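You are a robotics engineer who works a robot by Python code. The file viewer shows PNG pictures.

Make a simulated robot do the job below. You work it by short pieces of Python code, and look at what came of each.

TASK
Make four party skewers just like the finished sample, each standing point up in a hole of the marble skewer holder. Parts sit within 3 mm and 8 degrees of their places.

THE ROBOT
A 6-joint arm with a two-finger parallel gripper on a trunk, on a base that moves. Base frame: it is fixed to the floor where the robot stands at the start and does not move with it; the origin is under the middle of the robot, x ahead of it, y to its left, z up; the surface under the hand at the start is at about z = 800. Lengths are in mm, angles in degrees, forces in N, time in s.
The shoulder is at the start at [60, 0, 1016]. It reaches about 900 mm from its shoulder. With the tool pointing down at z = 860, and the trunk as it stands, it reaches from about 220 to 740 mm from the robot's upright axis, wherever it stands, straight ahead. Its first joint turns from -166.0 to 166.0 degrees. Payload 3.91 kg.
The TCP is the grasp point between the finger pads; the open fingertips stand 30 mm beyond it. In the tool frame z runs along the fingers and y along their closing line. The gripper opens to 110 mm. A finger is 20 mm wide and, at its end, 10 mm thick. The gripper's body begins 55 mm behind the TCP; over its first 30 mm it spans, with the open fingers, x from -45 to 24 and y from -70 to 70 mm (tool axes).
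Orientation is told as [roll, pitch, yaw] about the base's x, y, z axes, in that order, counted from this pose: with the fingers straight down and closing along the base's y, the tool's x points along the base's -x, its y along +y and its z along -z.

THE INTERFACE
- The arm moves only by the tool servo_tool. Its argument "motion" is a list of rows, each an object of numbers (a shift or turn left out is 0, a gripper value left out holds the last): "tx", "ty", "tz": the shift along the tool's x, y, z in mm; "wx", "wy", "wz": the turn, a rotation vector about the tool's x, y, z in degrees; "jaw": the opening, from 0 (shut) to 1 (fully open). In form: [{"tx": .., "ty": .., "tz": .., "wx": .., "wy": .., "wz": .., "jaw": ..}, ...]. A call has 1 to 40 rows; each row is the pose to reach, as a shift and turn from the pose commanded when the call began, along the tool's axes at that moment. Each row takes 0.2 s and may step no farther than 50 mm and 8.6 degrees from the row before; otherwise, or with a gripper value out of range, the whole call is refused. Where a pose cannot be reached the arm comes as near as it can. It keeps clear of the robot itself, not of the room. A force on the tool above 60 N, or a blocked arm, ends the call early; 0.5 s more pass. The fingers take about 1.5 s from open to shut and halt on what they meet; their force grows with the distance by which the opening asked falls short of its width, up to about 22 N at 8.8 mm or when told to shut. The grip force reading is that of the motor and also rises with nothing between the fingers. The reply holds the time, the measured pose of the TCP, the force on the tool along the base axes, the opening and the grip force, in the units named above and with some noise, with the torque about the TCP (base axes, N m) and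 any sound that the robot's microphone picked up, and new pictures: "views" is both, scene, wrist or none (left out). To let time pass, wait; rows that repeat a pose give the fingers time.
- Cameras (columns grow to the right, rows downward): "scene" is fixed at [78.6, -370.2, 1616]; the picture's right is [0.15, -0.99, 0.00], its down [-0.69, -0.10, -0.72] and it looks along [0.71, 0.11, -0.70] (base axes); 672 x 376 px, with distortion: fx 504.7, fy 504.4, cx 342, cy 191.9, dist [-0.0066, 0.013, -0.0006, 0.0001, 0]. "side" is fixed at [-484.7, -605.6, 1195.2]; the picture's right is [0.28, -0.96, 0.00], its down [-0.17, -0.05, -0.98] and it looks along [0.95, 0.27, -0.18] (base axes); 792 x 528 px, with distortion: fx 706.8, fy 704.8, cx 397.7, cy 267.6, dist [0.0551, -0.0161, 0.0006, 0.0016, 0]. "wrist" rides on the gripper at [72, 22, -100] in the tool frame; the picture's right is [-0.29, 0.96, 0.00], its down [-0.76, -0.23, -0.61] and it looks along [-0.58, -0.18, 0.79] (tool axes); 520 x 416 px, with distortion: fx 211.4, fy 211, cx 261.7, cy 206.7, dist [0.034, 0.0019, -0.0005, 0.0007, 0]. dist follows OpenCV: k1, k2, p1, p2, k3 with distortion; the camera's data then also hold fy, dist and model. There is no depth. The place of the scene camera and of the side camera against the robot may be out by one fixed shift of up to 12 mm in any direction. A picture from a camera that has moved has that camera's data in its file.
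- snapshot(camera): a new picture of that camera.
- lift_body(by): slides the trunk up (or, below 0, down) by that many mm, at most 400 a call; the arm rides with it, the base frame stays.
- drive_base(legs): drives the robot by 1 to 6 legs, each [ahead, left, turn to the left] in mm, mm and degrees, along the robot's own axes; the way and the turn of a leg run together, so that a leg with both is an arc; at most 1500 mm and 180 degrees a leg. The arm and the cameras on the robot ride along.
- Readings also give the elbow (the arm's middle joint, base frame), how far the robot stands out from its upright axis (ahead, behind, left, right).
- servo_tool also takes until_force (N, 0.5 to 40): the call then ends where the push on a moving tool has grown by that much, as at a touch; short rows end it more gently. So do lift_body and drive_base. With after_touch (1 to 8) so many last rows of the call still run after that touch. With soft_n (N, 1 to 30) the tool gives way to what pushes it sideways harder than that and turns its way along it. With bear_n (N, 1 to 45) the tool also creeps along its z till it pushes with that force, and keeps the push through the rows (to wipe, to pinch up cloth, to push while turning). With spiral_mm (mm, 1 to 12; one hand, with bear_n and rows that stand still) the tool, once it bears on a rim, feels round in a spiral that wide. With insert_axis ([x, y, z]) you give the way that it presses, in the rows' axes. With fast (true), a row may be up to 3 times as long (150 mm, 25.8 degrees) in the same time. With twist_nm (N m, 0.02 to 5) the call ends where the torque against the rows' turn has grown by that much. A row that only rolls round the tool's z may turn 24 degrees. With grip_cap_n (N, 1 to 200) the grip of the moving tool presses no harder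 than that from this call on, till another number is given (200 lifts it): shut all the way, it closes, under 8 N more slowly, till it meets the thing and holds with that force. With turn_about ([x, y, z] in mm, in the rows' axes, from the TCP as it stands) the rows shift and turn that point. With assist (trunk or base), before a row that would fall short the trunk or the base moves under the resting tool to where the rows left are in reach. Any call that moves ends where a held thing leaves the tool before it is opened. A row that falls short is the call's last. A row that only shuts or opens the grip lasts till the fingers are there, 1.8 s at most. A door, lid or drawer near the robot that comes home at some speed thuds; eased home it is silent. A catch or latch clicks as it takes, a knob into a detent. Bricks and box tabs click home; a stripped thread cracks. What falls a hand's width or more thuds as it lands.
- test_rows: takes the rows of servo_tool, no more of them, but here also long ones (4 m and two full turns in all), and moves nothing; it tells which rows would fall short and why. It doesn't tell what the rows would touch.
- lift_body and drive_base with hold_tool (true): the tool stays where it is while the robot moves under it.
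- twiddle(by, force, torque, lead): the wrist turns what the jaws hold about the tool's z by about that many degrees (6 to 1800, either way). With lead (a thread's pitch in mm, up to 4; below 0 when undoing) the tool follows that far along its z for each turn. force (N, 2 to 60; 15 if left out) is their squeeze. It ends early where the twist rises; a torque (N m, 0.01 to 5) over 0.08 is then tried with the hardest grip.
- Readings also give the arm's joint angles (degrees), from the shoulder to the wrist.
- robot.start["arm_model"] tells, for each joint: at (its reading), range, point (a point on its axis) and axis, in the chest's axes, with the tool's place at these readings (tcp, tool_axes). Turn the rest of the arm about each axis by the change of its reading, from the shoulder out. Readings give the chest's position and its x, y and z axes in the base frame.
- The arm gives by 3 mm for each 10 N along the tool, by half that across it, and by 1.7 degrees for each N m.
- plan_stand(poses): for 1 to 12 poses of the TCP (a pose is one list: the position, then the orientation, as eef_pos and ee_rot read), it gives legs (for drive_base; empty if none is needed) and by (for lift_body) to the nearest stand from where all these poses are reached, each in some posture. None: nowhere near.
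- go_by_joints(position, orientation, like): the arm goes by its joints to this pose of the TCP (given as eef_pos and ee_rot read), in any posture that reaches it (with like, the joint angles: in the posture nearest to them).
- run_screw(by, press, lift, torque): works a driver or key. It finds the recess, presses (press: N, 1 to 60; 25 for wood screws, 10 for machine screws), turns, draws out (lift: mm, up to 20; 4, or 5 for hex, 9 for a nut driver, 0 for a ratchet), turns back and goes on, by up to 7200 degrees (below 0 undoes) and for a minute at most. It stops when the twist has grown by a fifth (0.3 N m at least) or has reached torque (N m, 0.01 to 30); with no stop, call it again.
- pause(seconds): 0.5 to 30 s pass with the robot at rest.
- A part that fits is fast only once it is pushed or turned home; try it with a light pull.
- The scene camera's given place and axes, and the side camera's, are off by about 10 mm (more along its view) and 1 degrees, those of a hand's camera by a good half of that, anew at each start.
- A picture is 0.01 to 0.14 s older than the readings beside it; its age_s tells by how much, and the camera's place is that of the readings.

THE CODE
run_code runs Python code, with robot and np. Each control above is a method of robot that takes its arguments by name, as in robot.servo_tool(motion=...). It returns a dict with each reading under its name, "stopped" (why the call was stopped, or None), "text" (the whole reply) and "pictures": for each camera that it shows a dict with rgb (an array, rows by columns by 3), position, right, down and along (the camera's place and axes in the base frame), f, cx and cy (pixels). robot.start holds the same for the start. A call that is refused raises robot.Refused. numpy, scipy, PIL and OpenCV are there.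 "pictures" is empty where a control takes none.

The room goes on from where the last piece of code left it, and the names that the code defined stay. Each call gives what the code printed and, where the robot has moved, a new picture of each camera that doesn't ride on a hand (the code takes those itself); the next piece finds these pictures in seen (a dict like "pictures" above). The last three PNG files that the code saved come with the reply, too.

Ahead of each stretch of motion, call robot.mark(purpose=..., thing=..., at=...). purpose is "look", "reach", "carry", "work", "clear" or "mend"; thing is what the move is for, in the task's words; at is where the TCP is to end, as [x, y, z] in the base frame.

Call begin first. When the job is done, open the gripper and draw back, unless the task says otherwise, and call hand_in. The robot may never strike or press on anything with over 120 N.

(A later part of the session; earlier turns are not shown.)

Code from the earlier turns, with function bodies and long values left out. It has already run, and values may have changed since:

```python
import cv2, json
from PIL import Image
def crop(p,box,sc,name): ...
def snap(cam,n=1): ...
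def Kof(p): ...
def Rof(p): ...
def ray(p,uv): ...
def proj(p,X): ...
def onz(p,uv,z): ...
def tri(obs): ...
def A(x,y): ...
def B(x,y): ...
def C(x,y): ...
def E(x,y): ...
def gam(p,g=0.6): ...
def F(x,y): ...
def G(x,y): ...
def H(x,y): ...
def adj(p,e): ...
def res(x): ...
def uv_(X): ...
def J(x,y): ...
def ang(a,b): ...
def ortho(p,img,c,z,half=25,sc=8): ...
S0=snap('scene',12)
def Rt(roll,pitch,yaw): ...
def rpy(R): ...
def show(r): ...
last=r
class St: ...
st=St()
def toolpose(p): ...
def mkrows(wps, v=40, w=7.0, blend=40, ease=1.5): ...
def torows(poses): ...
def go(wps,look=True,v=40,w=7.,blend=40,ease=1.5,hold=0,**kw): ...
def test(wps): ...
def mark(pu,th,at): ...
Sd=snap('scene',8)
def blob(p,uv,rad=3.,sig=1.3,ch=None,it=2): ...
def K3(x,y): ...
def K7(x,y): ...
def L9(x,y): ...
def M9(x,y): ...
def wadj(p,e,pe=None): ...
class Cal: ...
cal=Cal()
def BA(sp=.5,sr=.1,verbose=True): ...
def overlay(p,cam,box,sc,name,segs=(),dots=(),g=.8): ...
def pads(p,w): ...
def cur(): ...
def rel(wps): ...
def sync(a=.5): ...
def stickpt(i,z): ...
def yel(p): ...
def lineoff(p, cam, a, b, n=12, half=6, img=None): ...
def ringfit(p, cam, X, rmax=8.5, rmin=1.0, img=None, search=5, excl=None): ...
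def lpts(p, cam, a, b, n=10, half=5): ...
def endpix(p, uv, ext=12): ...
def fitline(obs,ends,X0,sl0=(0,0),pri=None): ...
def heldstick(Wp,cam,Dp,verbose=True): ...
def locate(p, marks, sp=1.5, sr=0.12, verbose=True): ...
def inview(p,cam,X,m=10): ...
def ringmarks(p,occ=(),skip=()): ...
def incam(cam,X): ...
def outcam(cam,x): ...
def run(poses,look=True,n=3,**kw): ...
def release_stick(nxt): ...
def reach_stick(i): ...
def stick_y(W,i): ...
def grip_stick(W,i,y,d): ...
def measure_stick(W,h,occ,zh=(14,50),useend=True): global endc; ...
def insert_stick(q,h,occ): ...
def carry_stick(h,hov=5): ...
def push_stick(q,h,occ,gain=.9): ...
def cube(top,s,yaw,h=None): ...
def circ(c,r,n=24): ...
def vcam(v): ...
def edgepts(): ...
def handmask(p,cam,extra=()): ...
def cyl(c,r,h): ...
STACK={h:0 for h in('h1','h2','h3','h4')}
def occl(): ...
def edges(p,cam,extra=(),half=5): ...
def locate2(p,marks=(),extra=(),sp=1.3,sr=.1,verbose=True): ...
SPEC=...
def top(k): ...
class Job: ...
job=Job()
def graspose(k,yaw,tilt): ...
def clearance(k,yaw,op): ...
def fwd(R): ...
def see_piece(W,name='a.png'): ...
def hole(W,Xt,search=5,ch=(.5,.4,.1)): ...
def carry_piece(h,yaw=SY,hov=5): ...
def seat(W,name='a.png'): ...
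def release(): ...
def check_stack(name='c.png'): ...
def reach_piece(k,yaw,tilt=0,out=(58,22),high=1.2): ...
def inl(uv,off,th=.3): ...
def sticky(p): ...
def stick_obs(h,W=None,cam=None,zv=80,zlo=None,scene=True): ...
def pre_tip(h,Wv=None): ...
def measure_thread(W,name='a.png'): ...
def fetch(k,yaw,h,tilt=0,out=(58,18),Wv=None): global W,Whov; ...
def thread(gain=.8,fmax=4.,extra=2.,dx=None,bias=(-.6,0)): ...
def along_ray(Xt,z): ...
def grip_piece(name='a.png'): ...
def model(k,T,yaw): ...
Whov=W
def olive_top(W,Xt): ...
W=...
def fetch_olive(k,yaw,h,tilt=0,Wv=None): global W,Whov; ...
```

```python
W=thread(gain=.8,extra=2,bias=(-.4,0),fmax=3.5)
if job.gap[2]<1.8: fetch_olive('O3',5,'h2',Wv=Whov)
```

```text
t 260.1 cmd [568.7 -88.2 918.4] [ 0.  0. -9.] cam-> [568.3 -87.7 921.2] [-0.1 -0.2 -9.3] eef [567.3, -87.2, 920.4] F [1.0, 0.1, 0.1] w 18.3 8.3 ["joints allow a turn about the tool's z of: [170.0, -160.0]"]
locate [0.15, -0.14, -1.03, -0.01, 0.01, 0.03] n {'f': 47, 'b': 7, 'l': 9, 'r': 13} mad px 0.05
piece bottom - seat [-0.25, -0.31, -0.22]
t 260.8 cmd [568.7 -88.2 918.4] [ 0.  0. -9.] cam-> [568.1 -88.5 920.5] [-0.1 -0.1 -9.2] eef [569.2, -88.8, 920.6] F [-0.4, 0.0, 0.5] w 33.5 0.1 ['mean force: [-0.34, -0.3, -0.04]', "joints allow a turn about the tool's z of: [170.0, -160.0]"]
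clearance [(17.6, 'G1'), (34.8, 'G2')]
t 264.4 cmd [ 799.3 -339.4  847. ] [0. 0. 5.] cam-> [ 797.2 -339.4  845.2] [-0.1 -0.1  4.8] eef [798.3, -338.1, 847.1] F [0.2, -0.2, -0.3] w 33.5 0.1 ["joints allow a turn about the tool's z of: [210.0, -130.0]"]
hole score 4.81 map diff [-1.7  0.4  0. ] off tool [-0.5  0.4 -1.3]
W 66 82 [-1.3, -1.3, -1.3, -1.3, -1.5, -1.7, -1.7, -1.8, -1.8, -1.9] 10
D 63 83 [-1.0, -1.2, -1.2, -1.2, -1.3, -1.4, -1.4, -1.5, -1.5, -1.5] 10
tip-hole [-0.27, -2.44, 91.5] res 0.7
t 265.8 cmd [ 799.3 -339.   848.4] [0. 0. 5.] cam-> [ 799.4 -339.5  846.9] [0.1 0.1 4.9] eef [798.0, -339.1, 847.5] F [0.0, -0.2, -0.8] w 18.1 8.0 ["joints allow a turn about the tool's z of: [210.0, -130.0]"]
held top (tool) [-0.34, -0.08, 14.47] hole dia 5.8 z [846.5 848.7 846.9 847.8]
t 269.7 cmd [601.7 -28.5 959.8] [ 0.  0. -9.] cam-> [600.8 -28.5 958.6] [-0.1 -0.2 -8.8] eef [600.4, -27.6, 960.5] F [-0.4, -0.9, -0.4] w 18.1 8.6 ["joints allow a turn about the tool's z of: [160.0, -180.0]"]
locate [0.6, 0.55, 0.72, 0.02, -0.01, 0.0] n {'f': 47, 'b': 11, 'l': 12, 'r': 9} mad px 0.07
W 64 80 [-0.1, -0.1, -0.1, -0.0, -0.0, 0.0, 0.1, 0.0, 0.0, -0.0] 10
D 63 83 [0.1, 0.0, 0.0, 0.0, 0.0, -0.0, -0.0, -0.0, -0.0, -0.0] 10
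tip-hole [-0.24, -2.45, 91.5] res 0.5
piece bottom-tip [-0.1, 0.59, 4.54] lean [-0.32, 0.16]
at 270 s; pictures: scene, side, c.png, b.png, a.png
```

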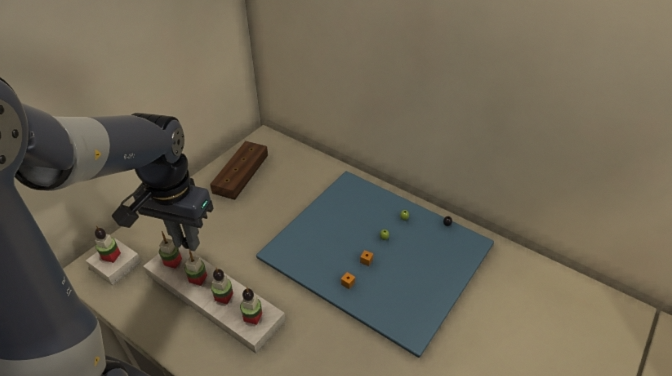

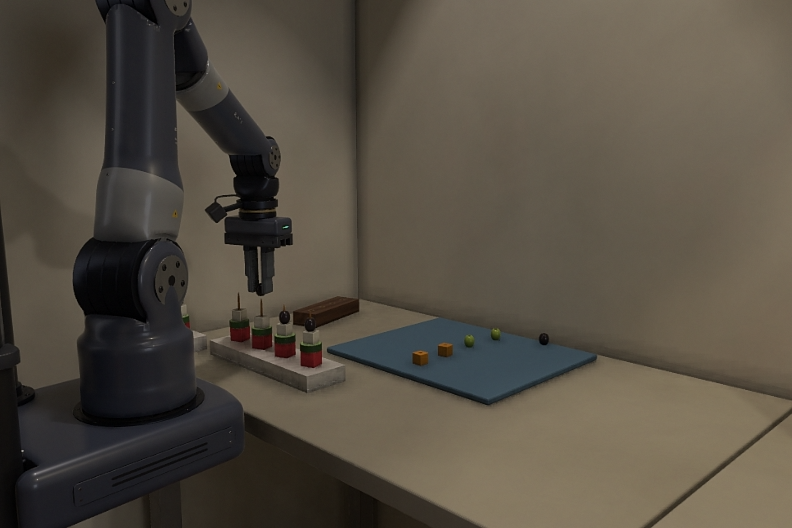

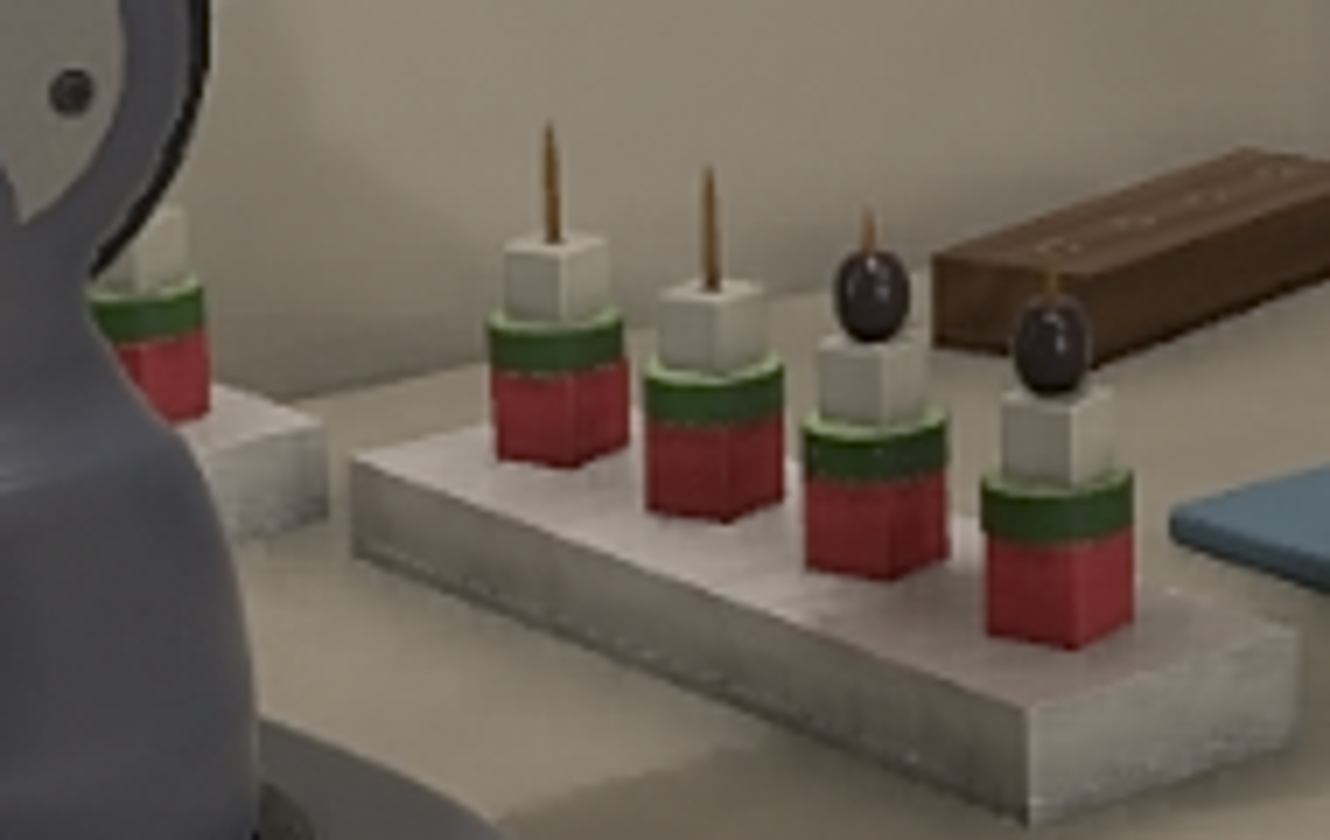

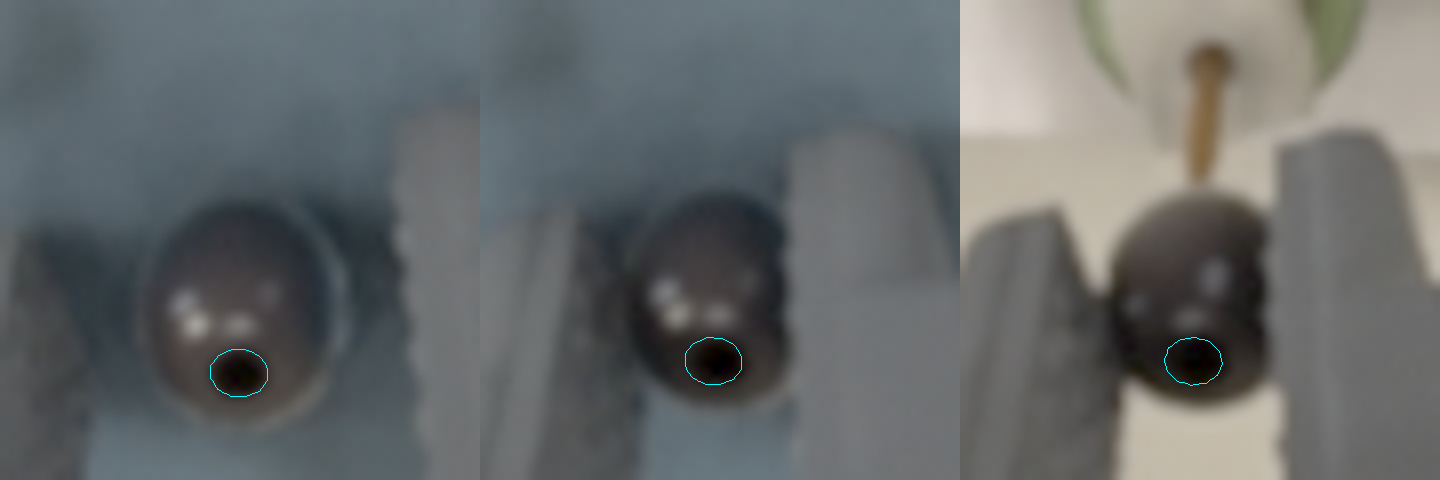

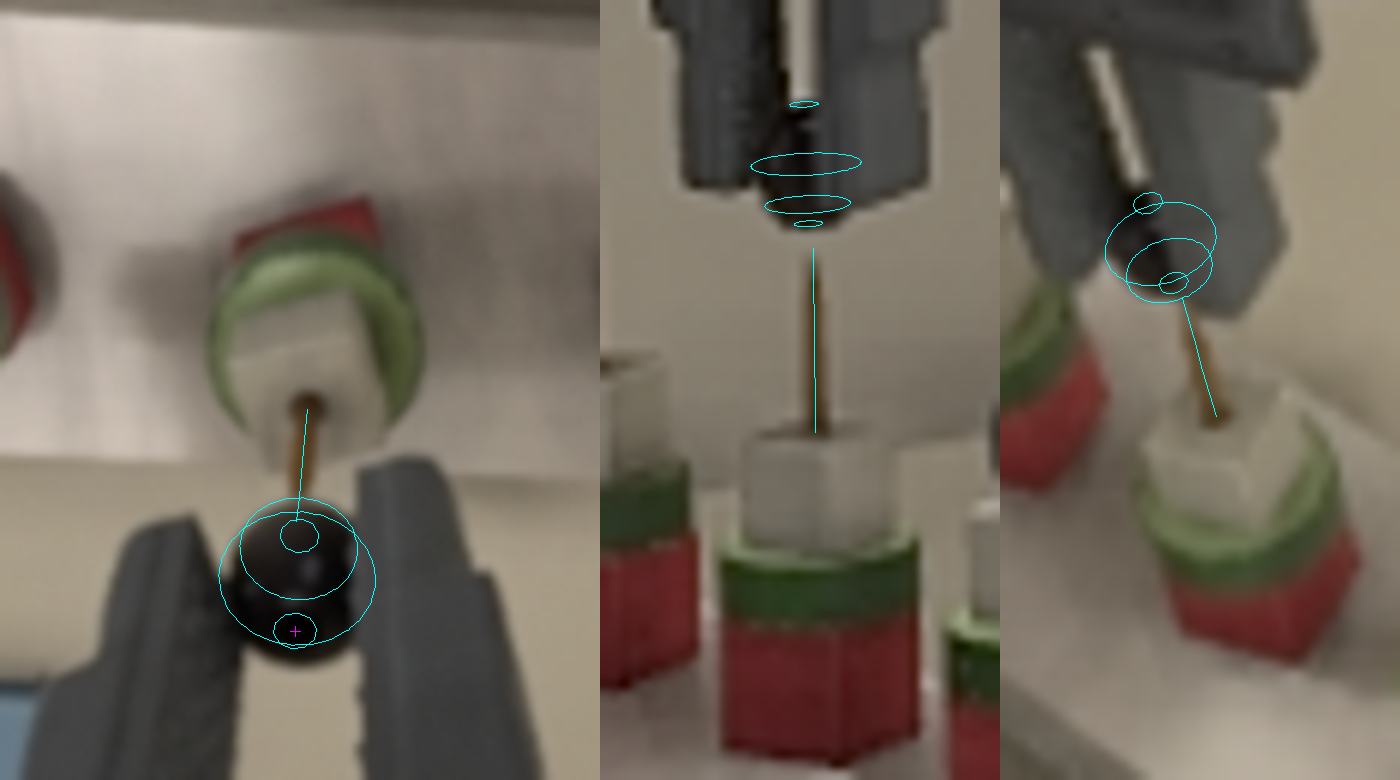

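```python
W=thread(gain=.8,extra=2.2,bias=(-.4,0),fmax=3.5)
SPEC['O']['hf']=7.
g,R=graspose('O4',-40,17);t=robot.test_rows(motion=torows([(g+[0,0,52],R,0.),(g-[0,0,2],R,0.)]))['text'];print(t)
if job.gap[2]<1.8 and 'every row' in t: fetch_olive('O4',-40,'h1',tilt=17)
```

```text
t 272.6 cmd [601.6 -26.6 919.6] [ 0.  0. -9.] cam-> [600.3 -26.2 921.7] [ 0.  -0.3 -8.8] eef [598.3, -25.6, 920.4] F [0.4, -0.7, 1.8] w 18.1 8.0 ["joints allow a turn about the tool's z of: [160.0, -180.0]", "stopped in row 10: the force on the tool changed by as much as was asked; the commanded pose now lies on the row's line, as far along as the tool got"]
locate [0.18, -0.71, 0.38, -0.01, -0.01, -0.0] n {'f': 47, 'b': 5, 'l': 13, 'r': 9} mad px 0.05
piece bottom - seat [-1.25, -0.89, 0.82]
every row is in reach
t 273.2 cmd [601.6 -26.6 922.3] [ 0.  0. -9.] cam-> [599.8 -25.8 921.4] [-0.1 -0.2 -8.8] eef [598.0, -25.2, 920.0] F [0.2, 0.4, 0.1] w 33.1 0.2 ['mean force: [-0.23, 0.12, 0.18]', "joints allow a turn about the tool's z of: [160.0, -180.0]"]
clearance [(53.1, 'G2'), (112.8, 'G1')]
t 278.5 cmd [ 815.2 -497.3  847.9] [  0. -17. -40.] cam-> [ 815.3 -497.7  848.2] [  0. -17. -40.] eef [815.7, -495.5, 848.2] F [-0.2, -1.6, -0.4] w 33.1 0.1 ["joints allow a turn about the tool's z of: [170.0, -170.0]"]
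hole score 4.85 map diff [ 0.3 -0.3  0. ] off tool [0.1 0.2 0.8]
LOOK FIRST
at 279 s; pictures: scene, side, a.png, c.png, b.png
```

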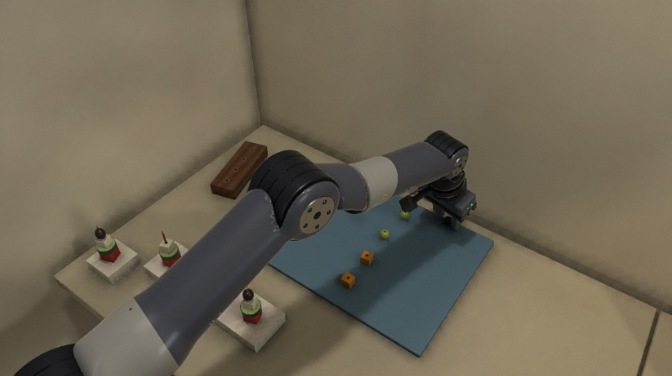

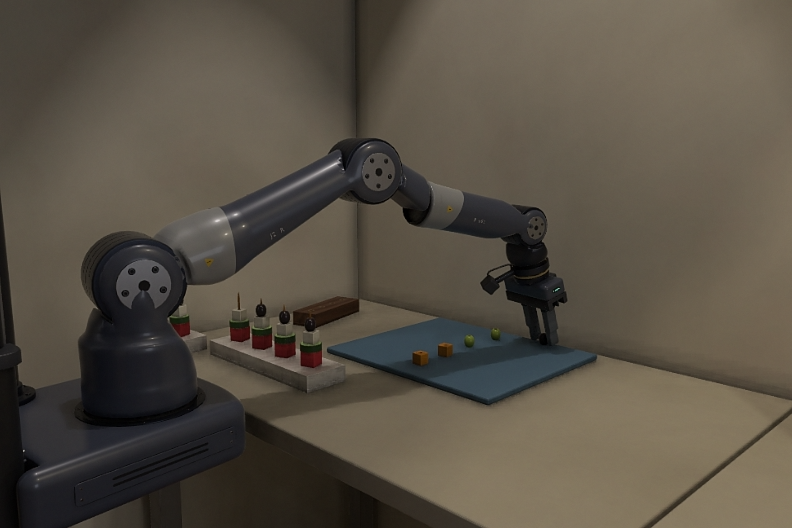

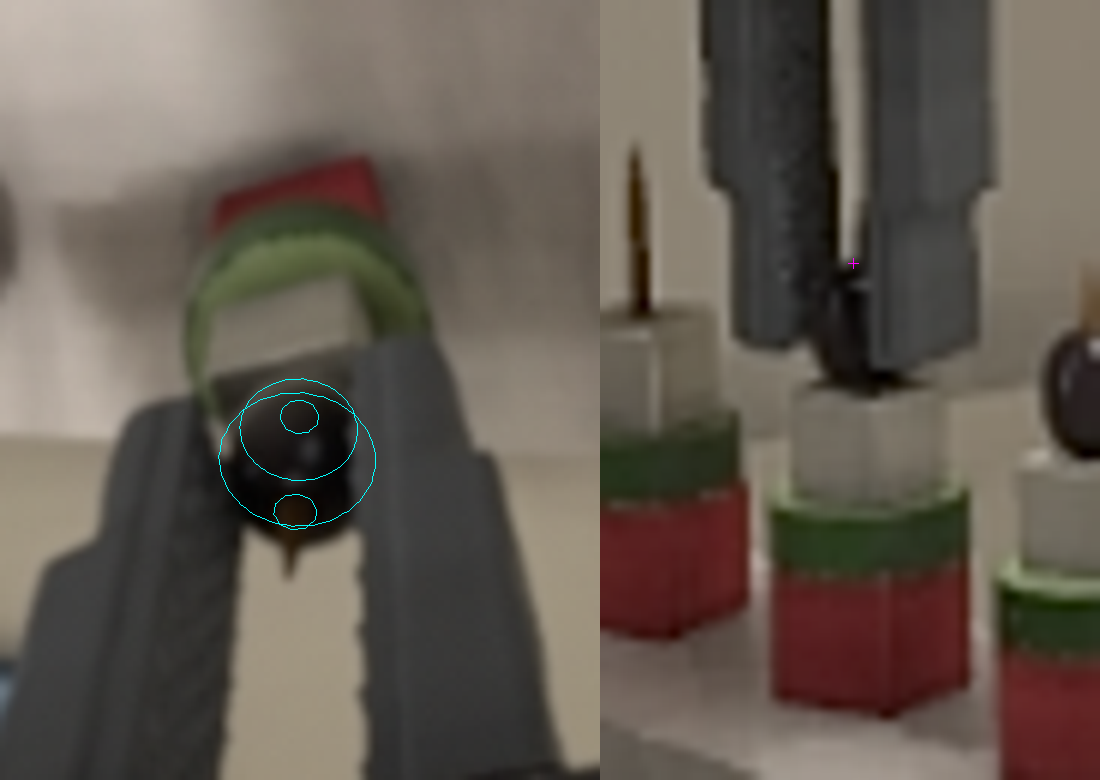

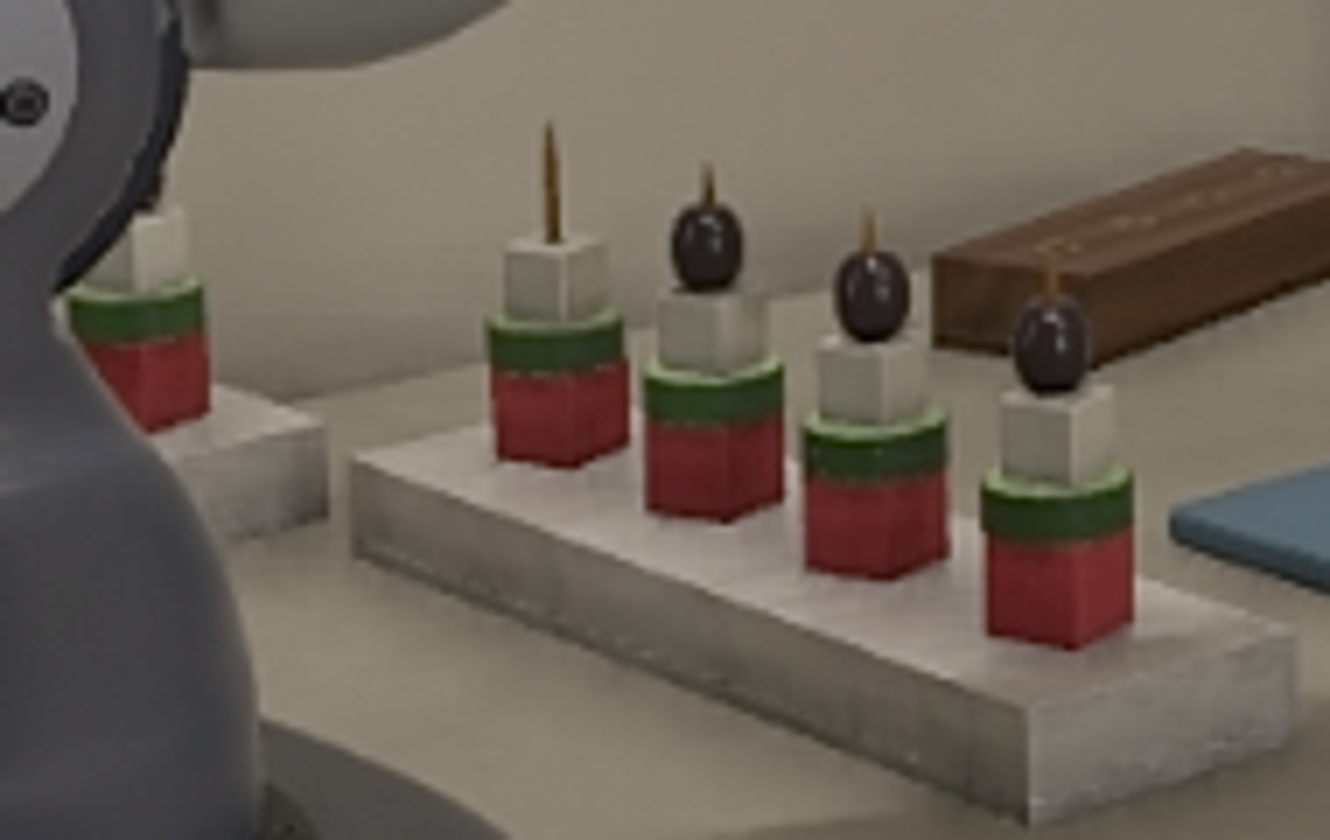

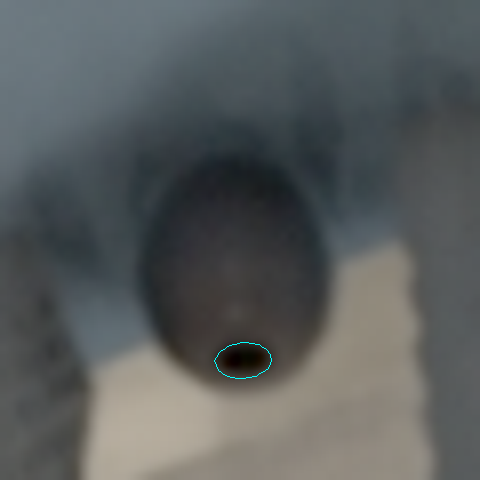

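```python
def panel(v,Xt):
    tp,R=toolpose(v);return np.array(overlay(v,wadj(v,cal.w),(225,150,285,210),8,None,circ(tp+R@Xt,2.5,12),[],g=.5))
pn=[panel(W,job.top)]
pre_tip('h1',Whov);job.off[2]+=.7;W=grip_piece('b.png');pn.append(panel(W,job.top));Image.fromarray(np.hstack(pn)).save('b.png')
if abs(last['gripper_width']-18.2)<1.5:
    W=carry_piece('h1');pn.append(panel(W,job.top));Image.fromarray(np.hstack(pn)).save('b.png');measure_thread(W)
```

```text
W 66 82 [-0.4, -0.4, -0.4, -0.4, -0.5, -0.5, -0.5, -0.4, -0.3, -0.4] 10
D 63 83 [0.3, 0.3, 0.3, 0.3, 0.3, 0.3, 0.3, 0.3, 0.3, 0.3] 10
tip-hole [1.7, 0.37, 91.5] res 0.5
t 279.9 cmd [ 815.6 -497.4  846.4] [  0. -17. -40.] cam-> [ 816.2 -497.   845.7] [  0.  -16.8 -40. ] eef [815.4, -496.1, 844.2] F [0.0, 1.0, -0.4] w 17.7 8.3 ["joints allow a turn about the tool's z of: [170.0, -170.0]"]
held top (tool) [-3.09, -0.27, 14.41] hole dia 5.5 z [846.7 847.1 845.7 844.5]
t 285.1 cmd [630.2  37.  958.2] [ -0. -17.  -9.] cam-> [629.6  36.1 959.1] [  0.2 -17.3  -9.2] eef [629.7, 38.1, 959.5] F [0.7, -0.4, 0.0] w 17.2 8.6 ["joints allow a turn about the tool's z of: [140.0, -200.0]"]
locate [0.23, -0.09, -0.56, 0.01, 0.0, 0.01] n {'f': 35, 'b': 8, 'l': 18, 'r': 0} mad px 0.08
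W 64 83 [0.8, 0.8, 0.9, 1.0, 1.0, 1.0, 1.0, 1.0, 1.0, 1.0] 10
D 63 83 [0.0, 0.0, 0.1, 0.0, 0.0, -0.0, 0.0, 0.0, -0.0, -0.0] 10
tip-hole [0.67, -0.23, 91.5] res 0.3
piece bottom-tip [0.89, -0.27, 5.29] lean [-0.49, -0.05]
at 285 s; pictures: scene, side, b.png, a.png
```

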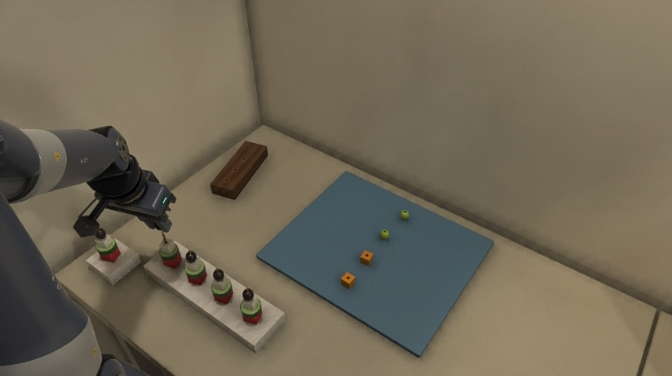

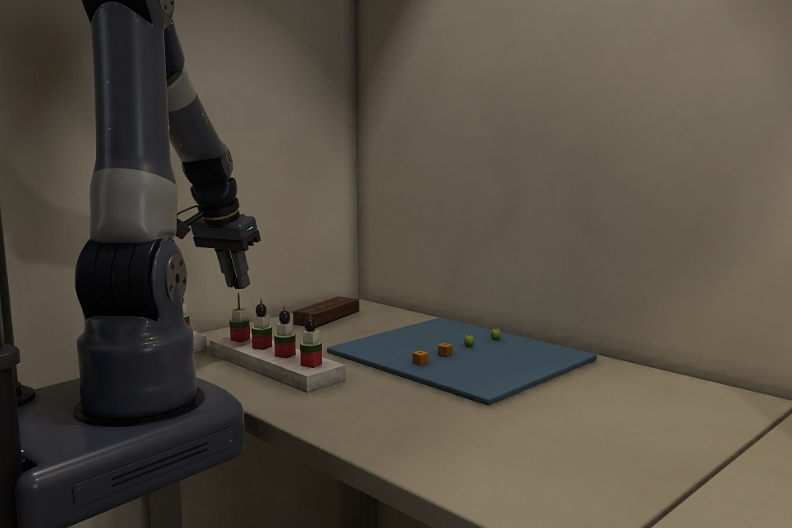

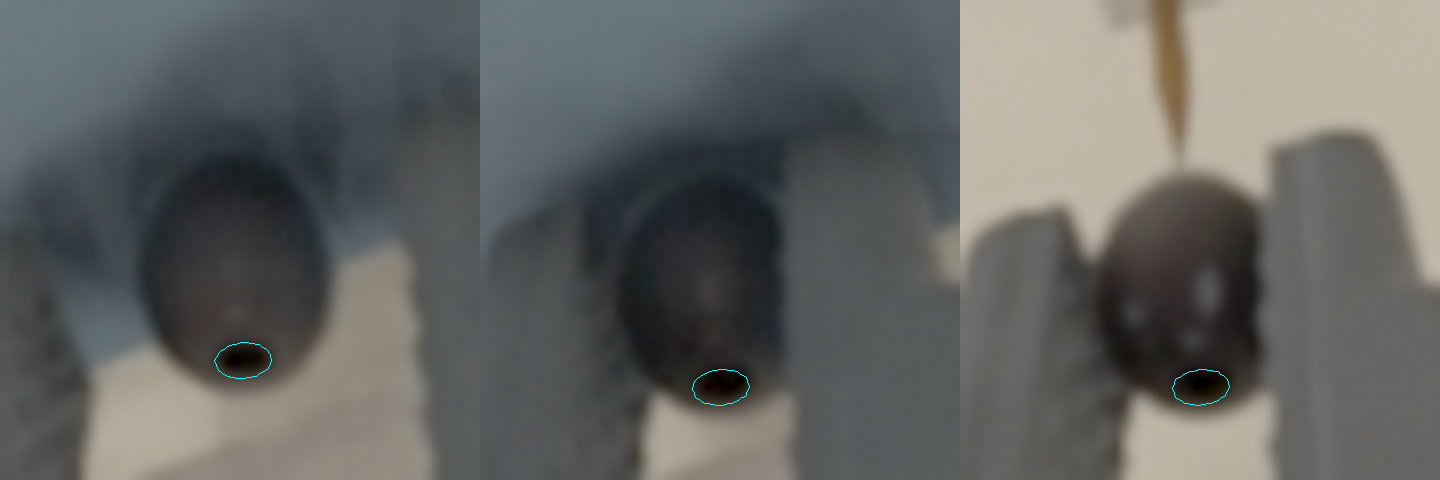

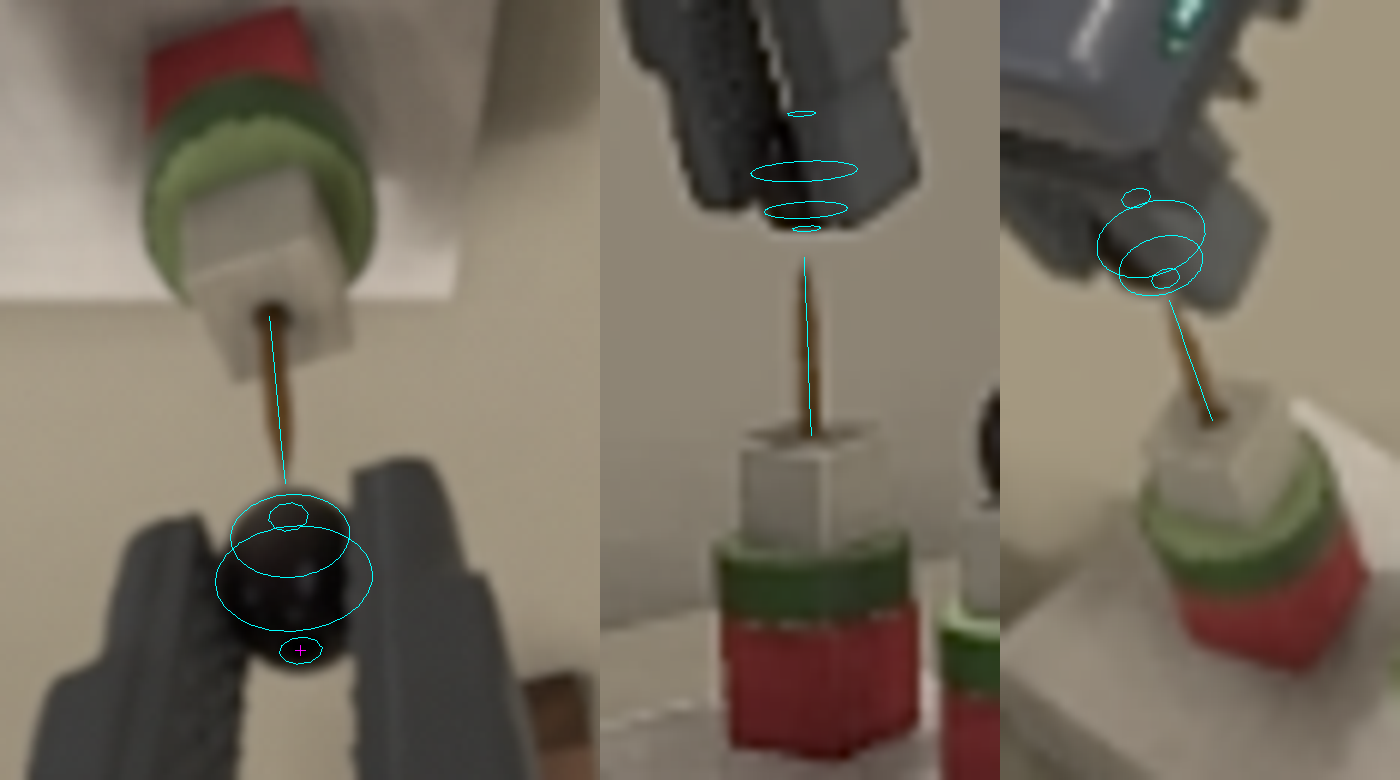

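```python
W=thread(dx=(-.5,.2),extra=2.2,bias=(-.4,0),fmax=3.5)
if job.gap[2]<1.8:
    p0=st.p.copy();STACK['h1']=80;end=p0+[-10,-30,125];mark('clear','party skewers',end)
    run([(p0,st.R,33/110)],look=False)
    Wf_=go([(p0+[0,0,55],None,None),(end,Rt(0,-8,-15),1.)],v=[18,30],blend=15)
    crop(gam(Wf_,.8),(60,20,460,240),4,'b.png');check_stack()
```

```text
t 287.9 cmd [628.6  37.4 917.2] [ -0. -17.  -9.] cam-> [626.7  37.  919.5] [  0.1 -17.2  -9.1] eef [628.0, 38.2, 920.1] F [-0.2, 0.8, 1.4] w 17.2 8.4 ["joints allow a turn about the tool's z of: [140.0, -200.0]", "stopped in row 10: the force on the tool changed by as much as was asked; the commanded pose now lies on the row's line, as far along as the tool got"]
locate [1.2, 0.05, -0.19, 0.03, -0.03, -0.03] n {'f': 32, 'b': 9, 'l': 16, 'r': 0} mad px 0.09
piece bottom - seat [-0.43, 0.45, -0.36]
t 288.5 cmd [628.6  37.4 919.1] [ -0. -17.  -9.] cam-> [627.   37.9 919.9] [  0.  -17.1  -9.2] eef [628.5, 38.7, 919.6] F [0.2, -1.4, -0.7] w 33.1 0.1 ['mean force: [-0.28, 0.19, 0.91]', "joints allow a turn about the tool's z of: [140.0, -200.0]"]
t 290.5 cmd [ 618.6    7.4 1044.1] [  0.  -8. -15.] cam-> [ 618.7    6.3 1045.1] [  0.   -8.3 -14.8] eef [618.8, 6.9, 1044.0] F [0.1, 0.2, -0.1] w 109.8 0.0 ["joints allow a turn about the tool's z of: [150.0, -190.0]"]
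at 291 s; pictures: scene, side, a.png, b.png, c.png
```

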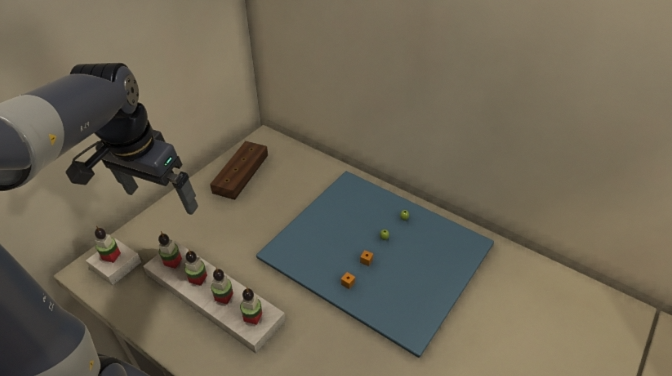

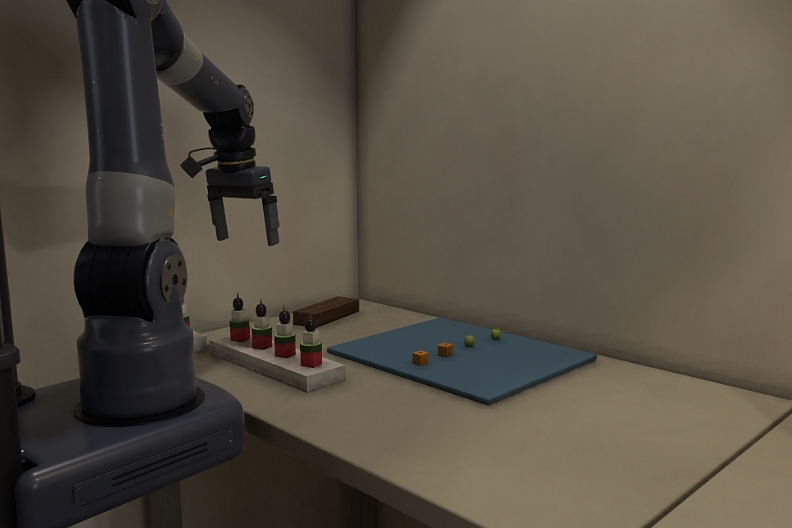

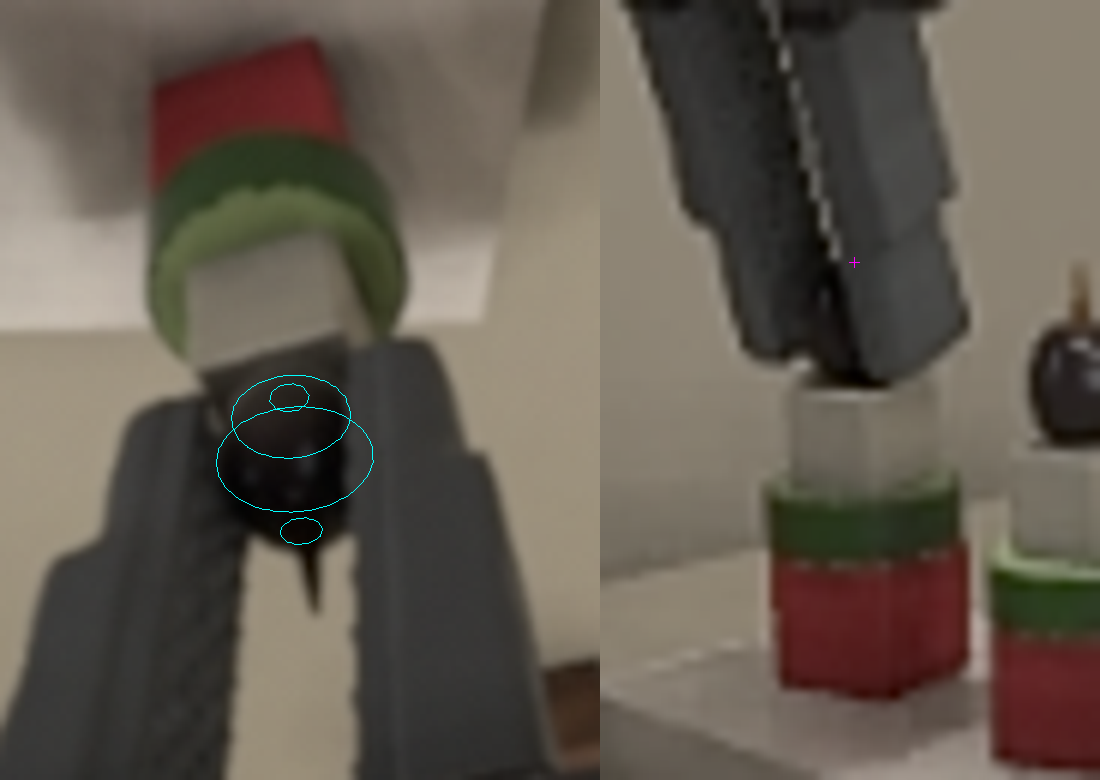

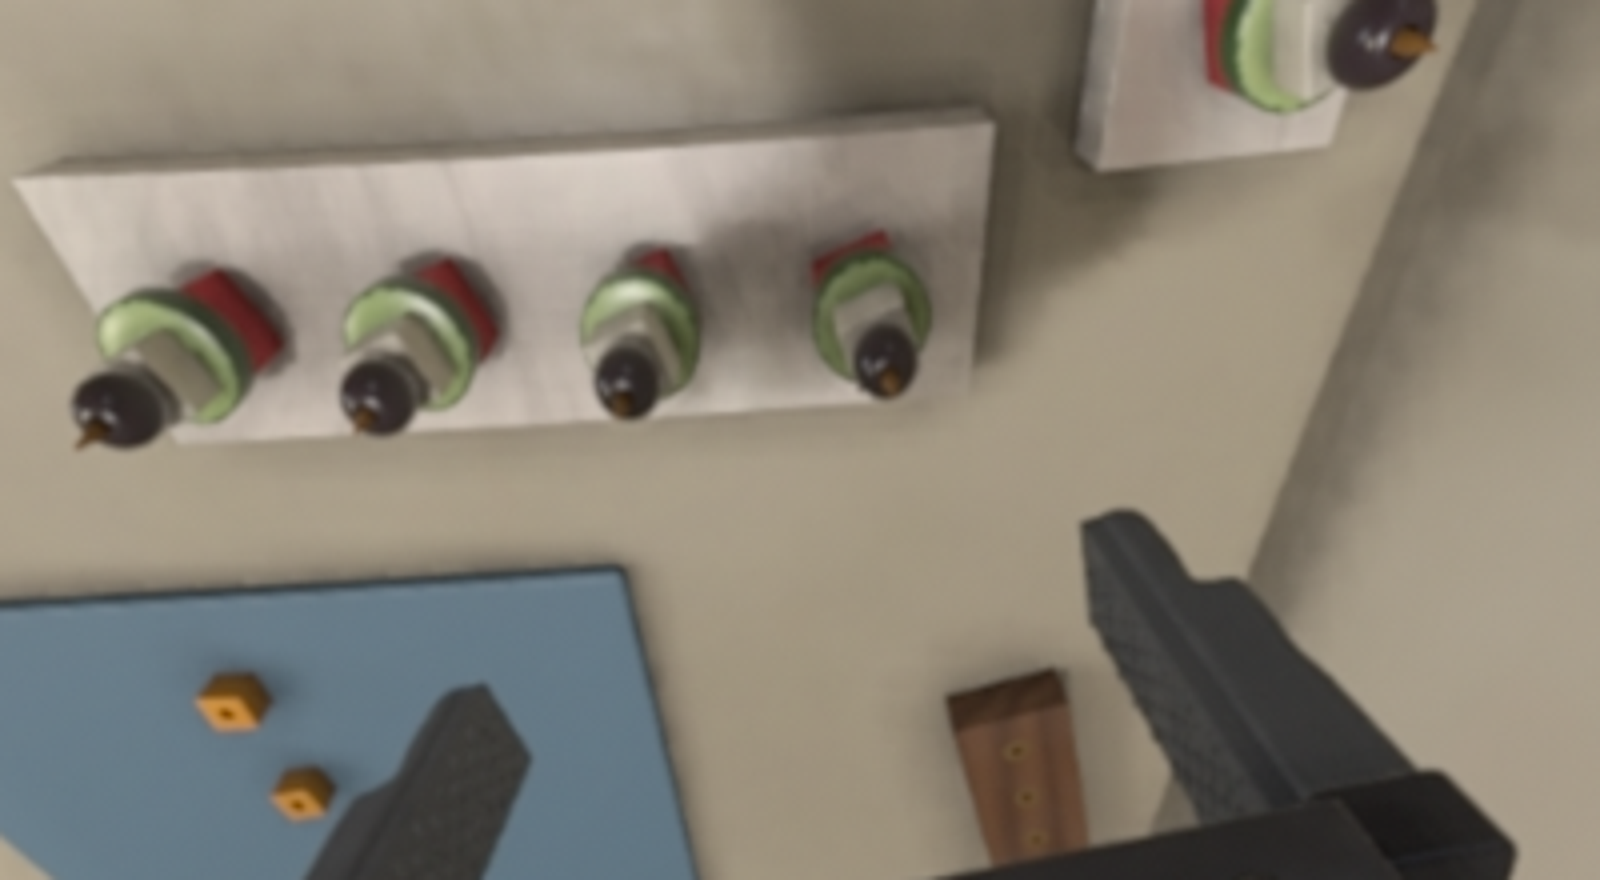

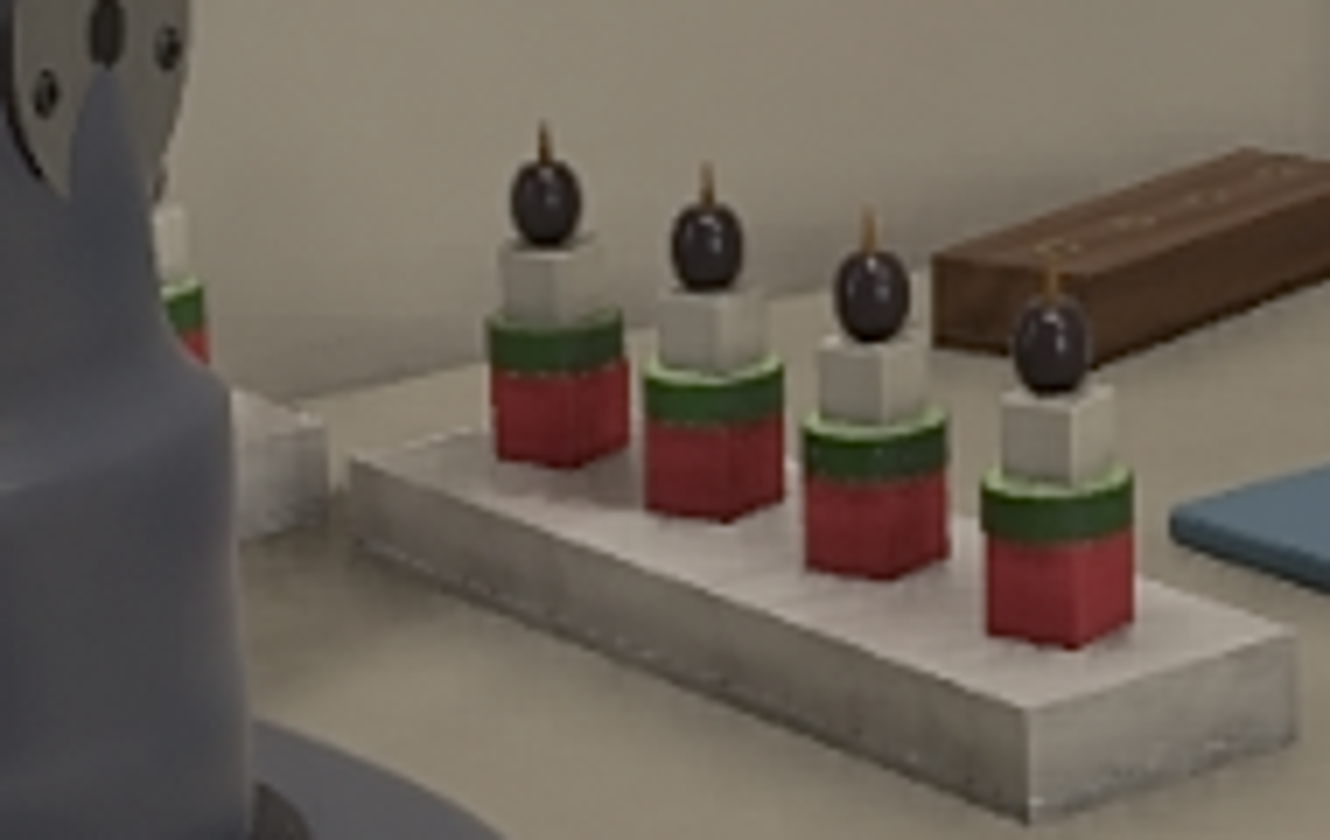

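```python
Wz=snap('wrist',8);Wz['width']=110.;cam=locate2(Wz);Dz=snap('side',10);Sz=snap('scene',10)
def ideal(b): return cube(b+[0,0,25.7],25.5,-9)[:8]+circ(b+[0,0,37.7],17.5)+cube(b+[0,0,57.5],19.5,-9)[:4]
sg=sum([ideal(cal.P[h]) for h in STACK],[]);dots=[cal.P[h]+[0,0,z] for h in STACK for z in(68.5,91.5)]
overlay(Wz,cam,(70,70,300,140),7,'a.png',sg,dots)
overlay(Dz,cal.D,(222,285,330,372),12,'b.png',sg,dots,g=.7)
ims=[np.array(overlay(p,cal.S,(75,215,290,355),3.6,None,[],[],g=.8)) for p in(S0,Sz)];Image.fromarray(np.hstack(ims)).save('c.png')
# offsets of the olives from the hole's axis
for h in STACK:
    ob=[]
    for p,cm,r in((Wz,cam,11),(Dz,cal.D,8),(Sz,cal.S,7)):
        u=proj(cm,cal.P[h]+[0,0,68.5]);r=9.5*cm['f']/((cal.P[h]+[0,0,68]-cm['position'])@cm['along'])*1.4+1
        yy,xx=np.mgrid[0:p['f32'].shape[0],0:p['f32'].shape[1]];f=p['f32'];m=(np.hypot(xx-u[0],yy-u[1])<r)&(f[...,2]>.82*f[...,0])&(f.mean(2)<(70 if p is Wz else 42))
        pts_=np.c_[xx[m],yy[m]].astype(np.float32);M=cv2.moments(cv2.convexHull(pts_));ob.append((cm,np.array([M['m10'],M['m01']])/M['m00']))
    X,e=tri(ob);print(h,'olive centre - hole',X-cal.P[h],np.abs(e).max().round(1))
for k in('Y1','Y2'): print(k,blob(Sz,proj(cal.S,cal.P[k]),2.6,1.)-blob(S0,proj(cal.S,cal.P[k]),2.6,1.))
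for nm,box in(('green',(375,205,415,245)),('sample',(84,224,140,284)),('holder end',(240,328,288,352)),('board corner',(456,256,496,270))):
    print(nm,np.round(cv2.phaseCorrelate(*[p['f32'][box[1]:box[3],box[0]:box[2]].mean(2) for p in(Sd if nm in('green','holder end') else S0,Sz)])[0],2))
```

```text
locate [1.09, 0.02, -1.14, 0.02, -0.02, -0.0] n {'f': 47, 'b': 10, 'l': 19, 'r': 9} mad px 0.07
code76:14: RuntimeWarning: invalid value encountered in divide
  pts_=np.c_[xx[m],yy[m]].astype(np.float32);M=cv2.moments(cv2.convexHull(pts_));ob.append((cm,np.array([M['m10'],M['m01']])/M['m00']))
h1 olive centre - hole [nan nan nan] nan
h2 olive centre - hole [nan nan nan] nan
h3 olive centre - hole [nan nan nan] nan
h4 olive centre - hole [nan nan nan] nan
Y1 [0. 0.]
Y2 [ 0. -0.]
green [0.  0.1]
sample [-0.   0.1]
holder end [-0.1  0. ]
board corner [-0.2  0.6]
at 291 s; pictures: a.png, b.png, c.png
```

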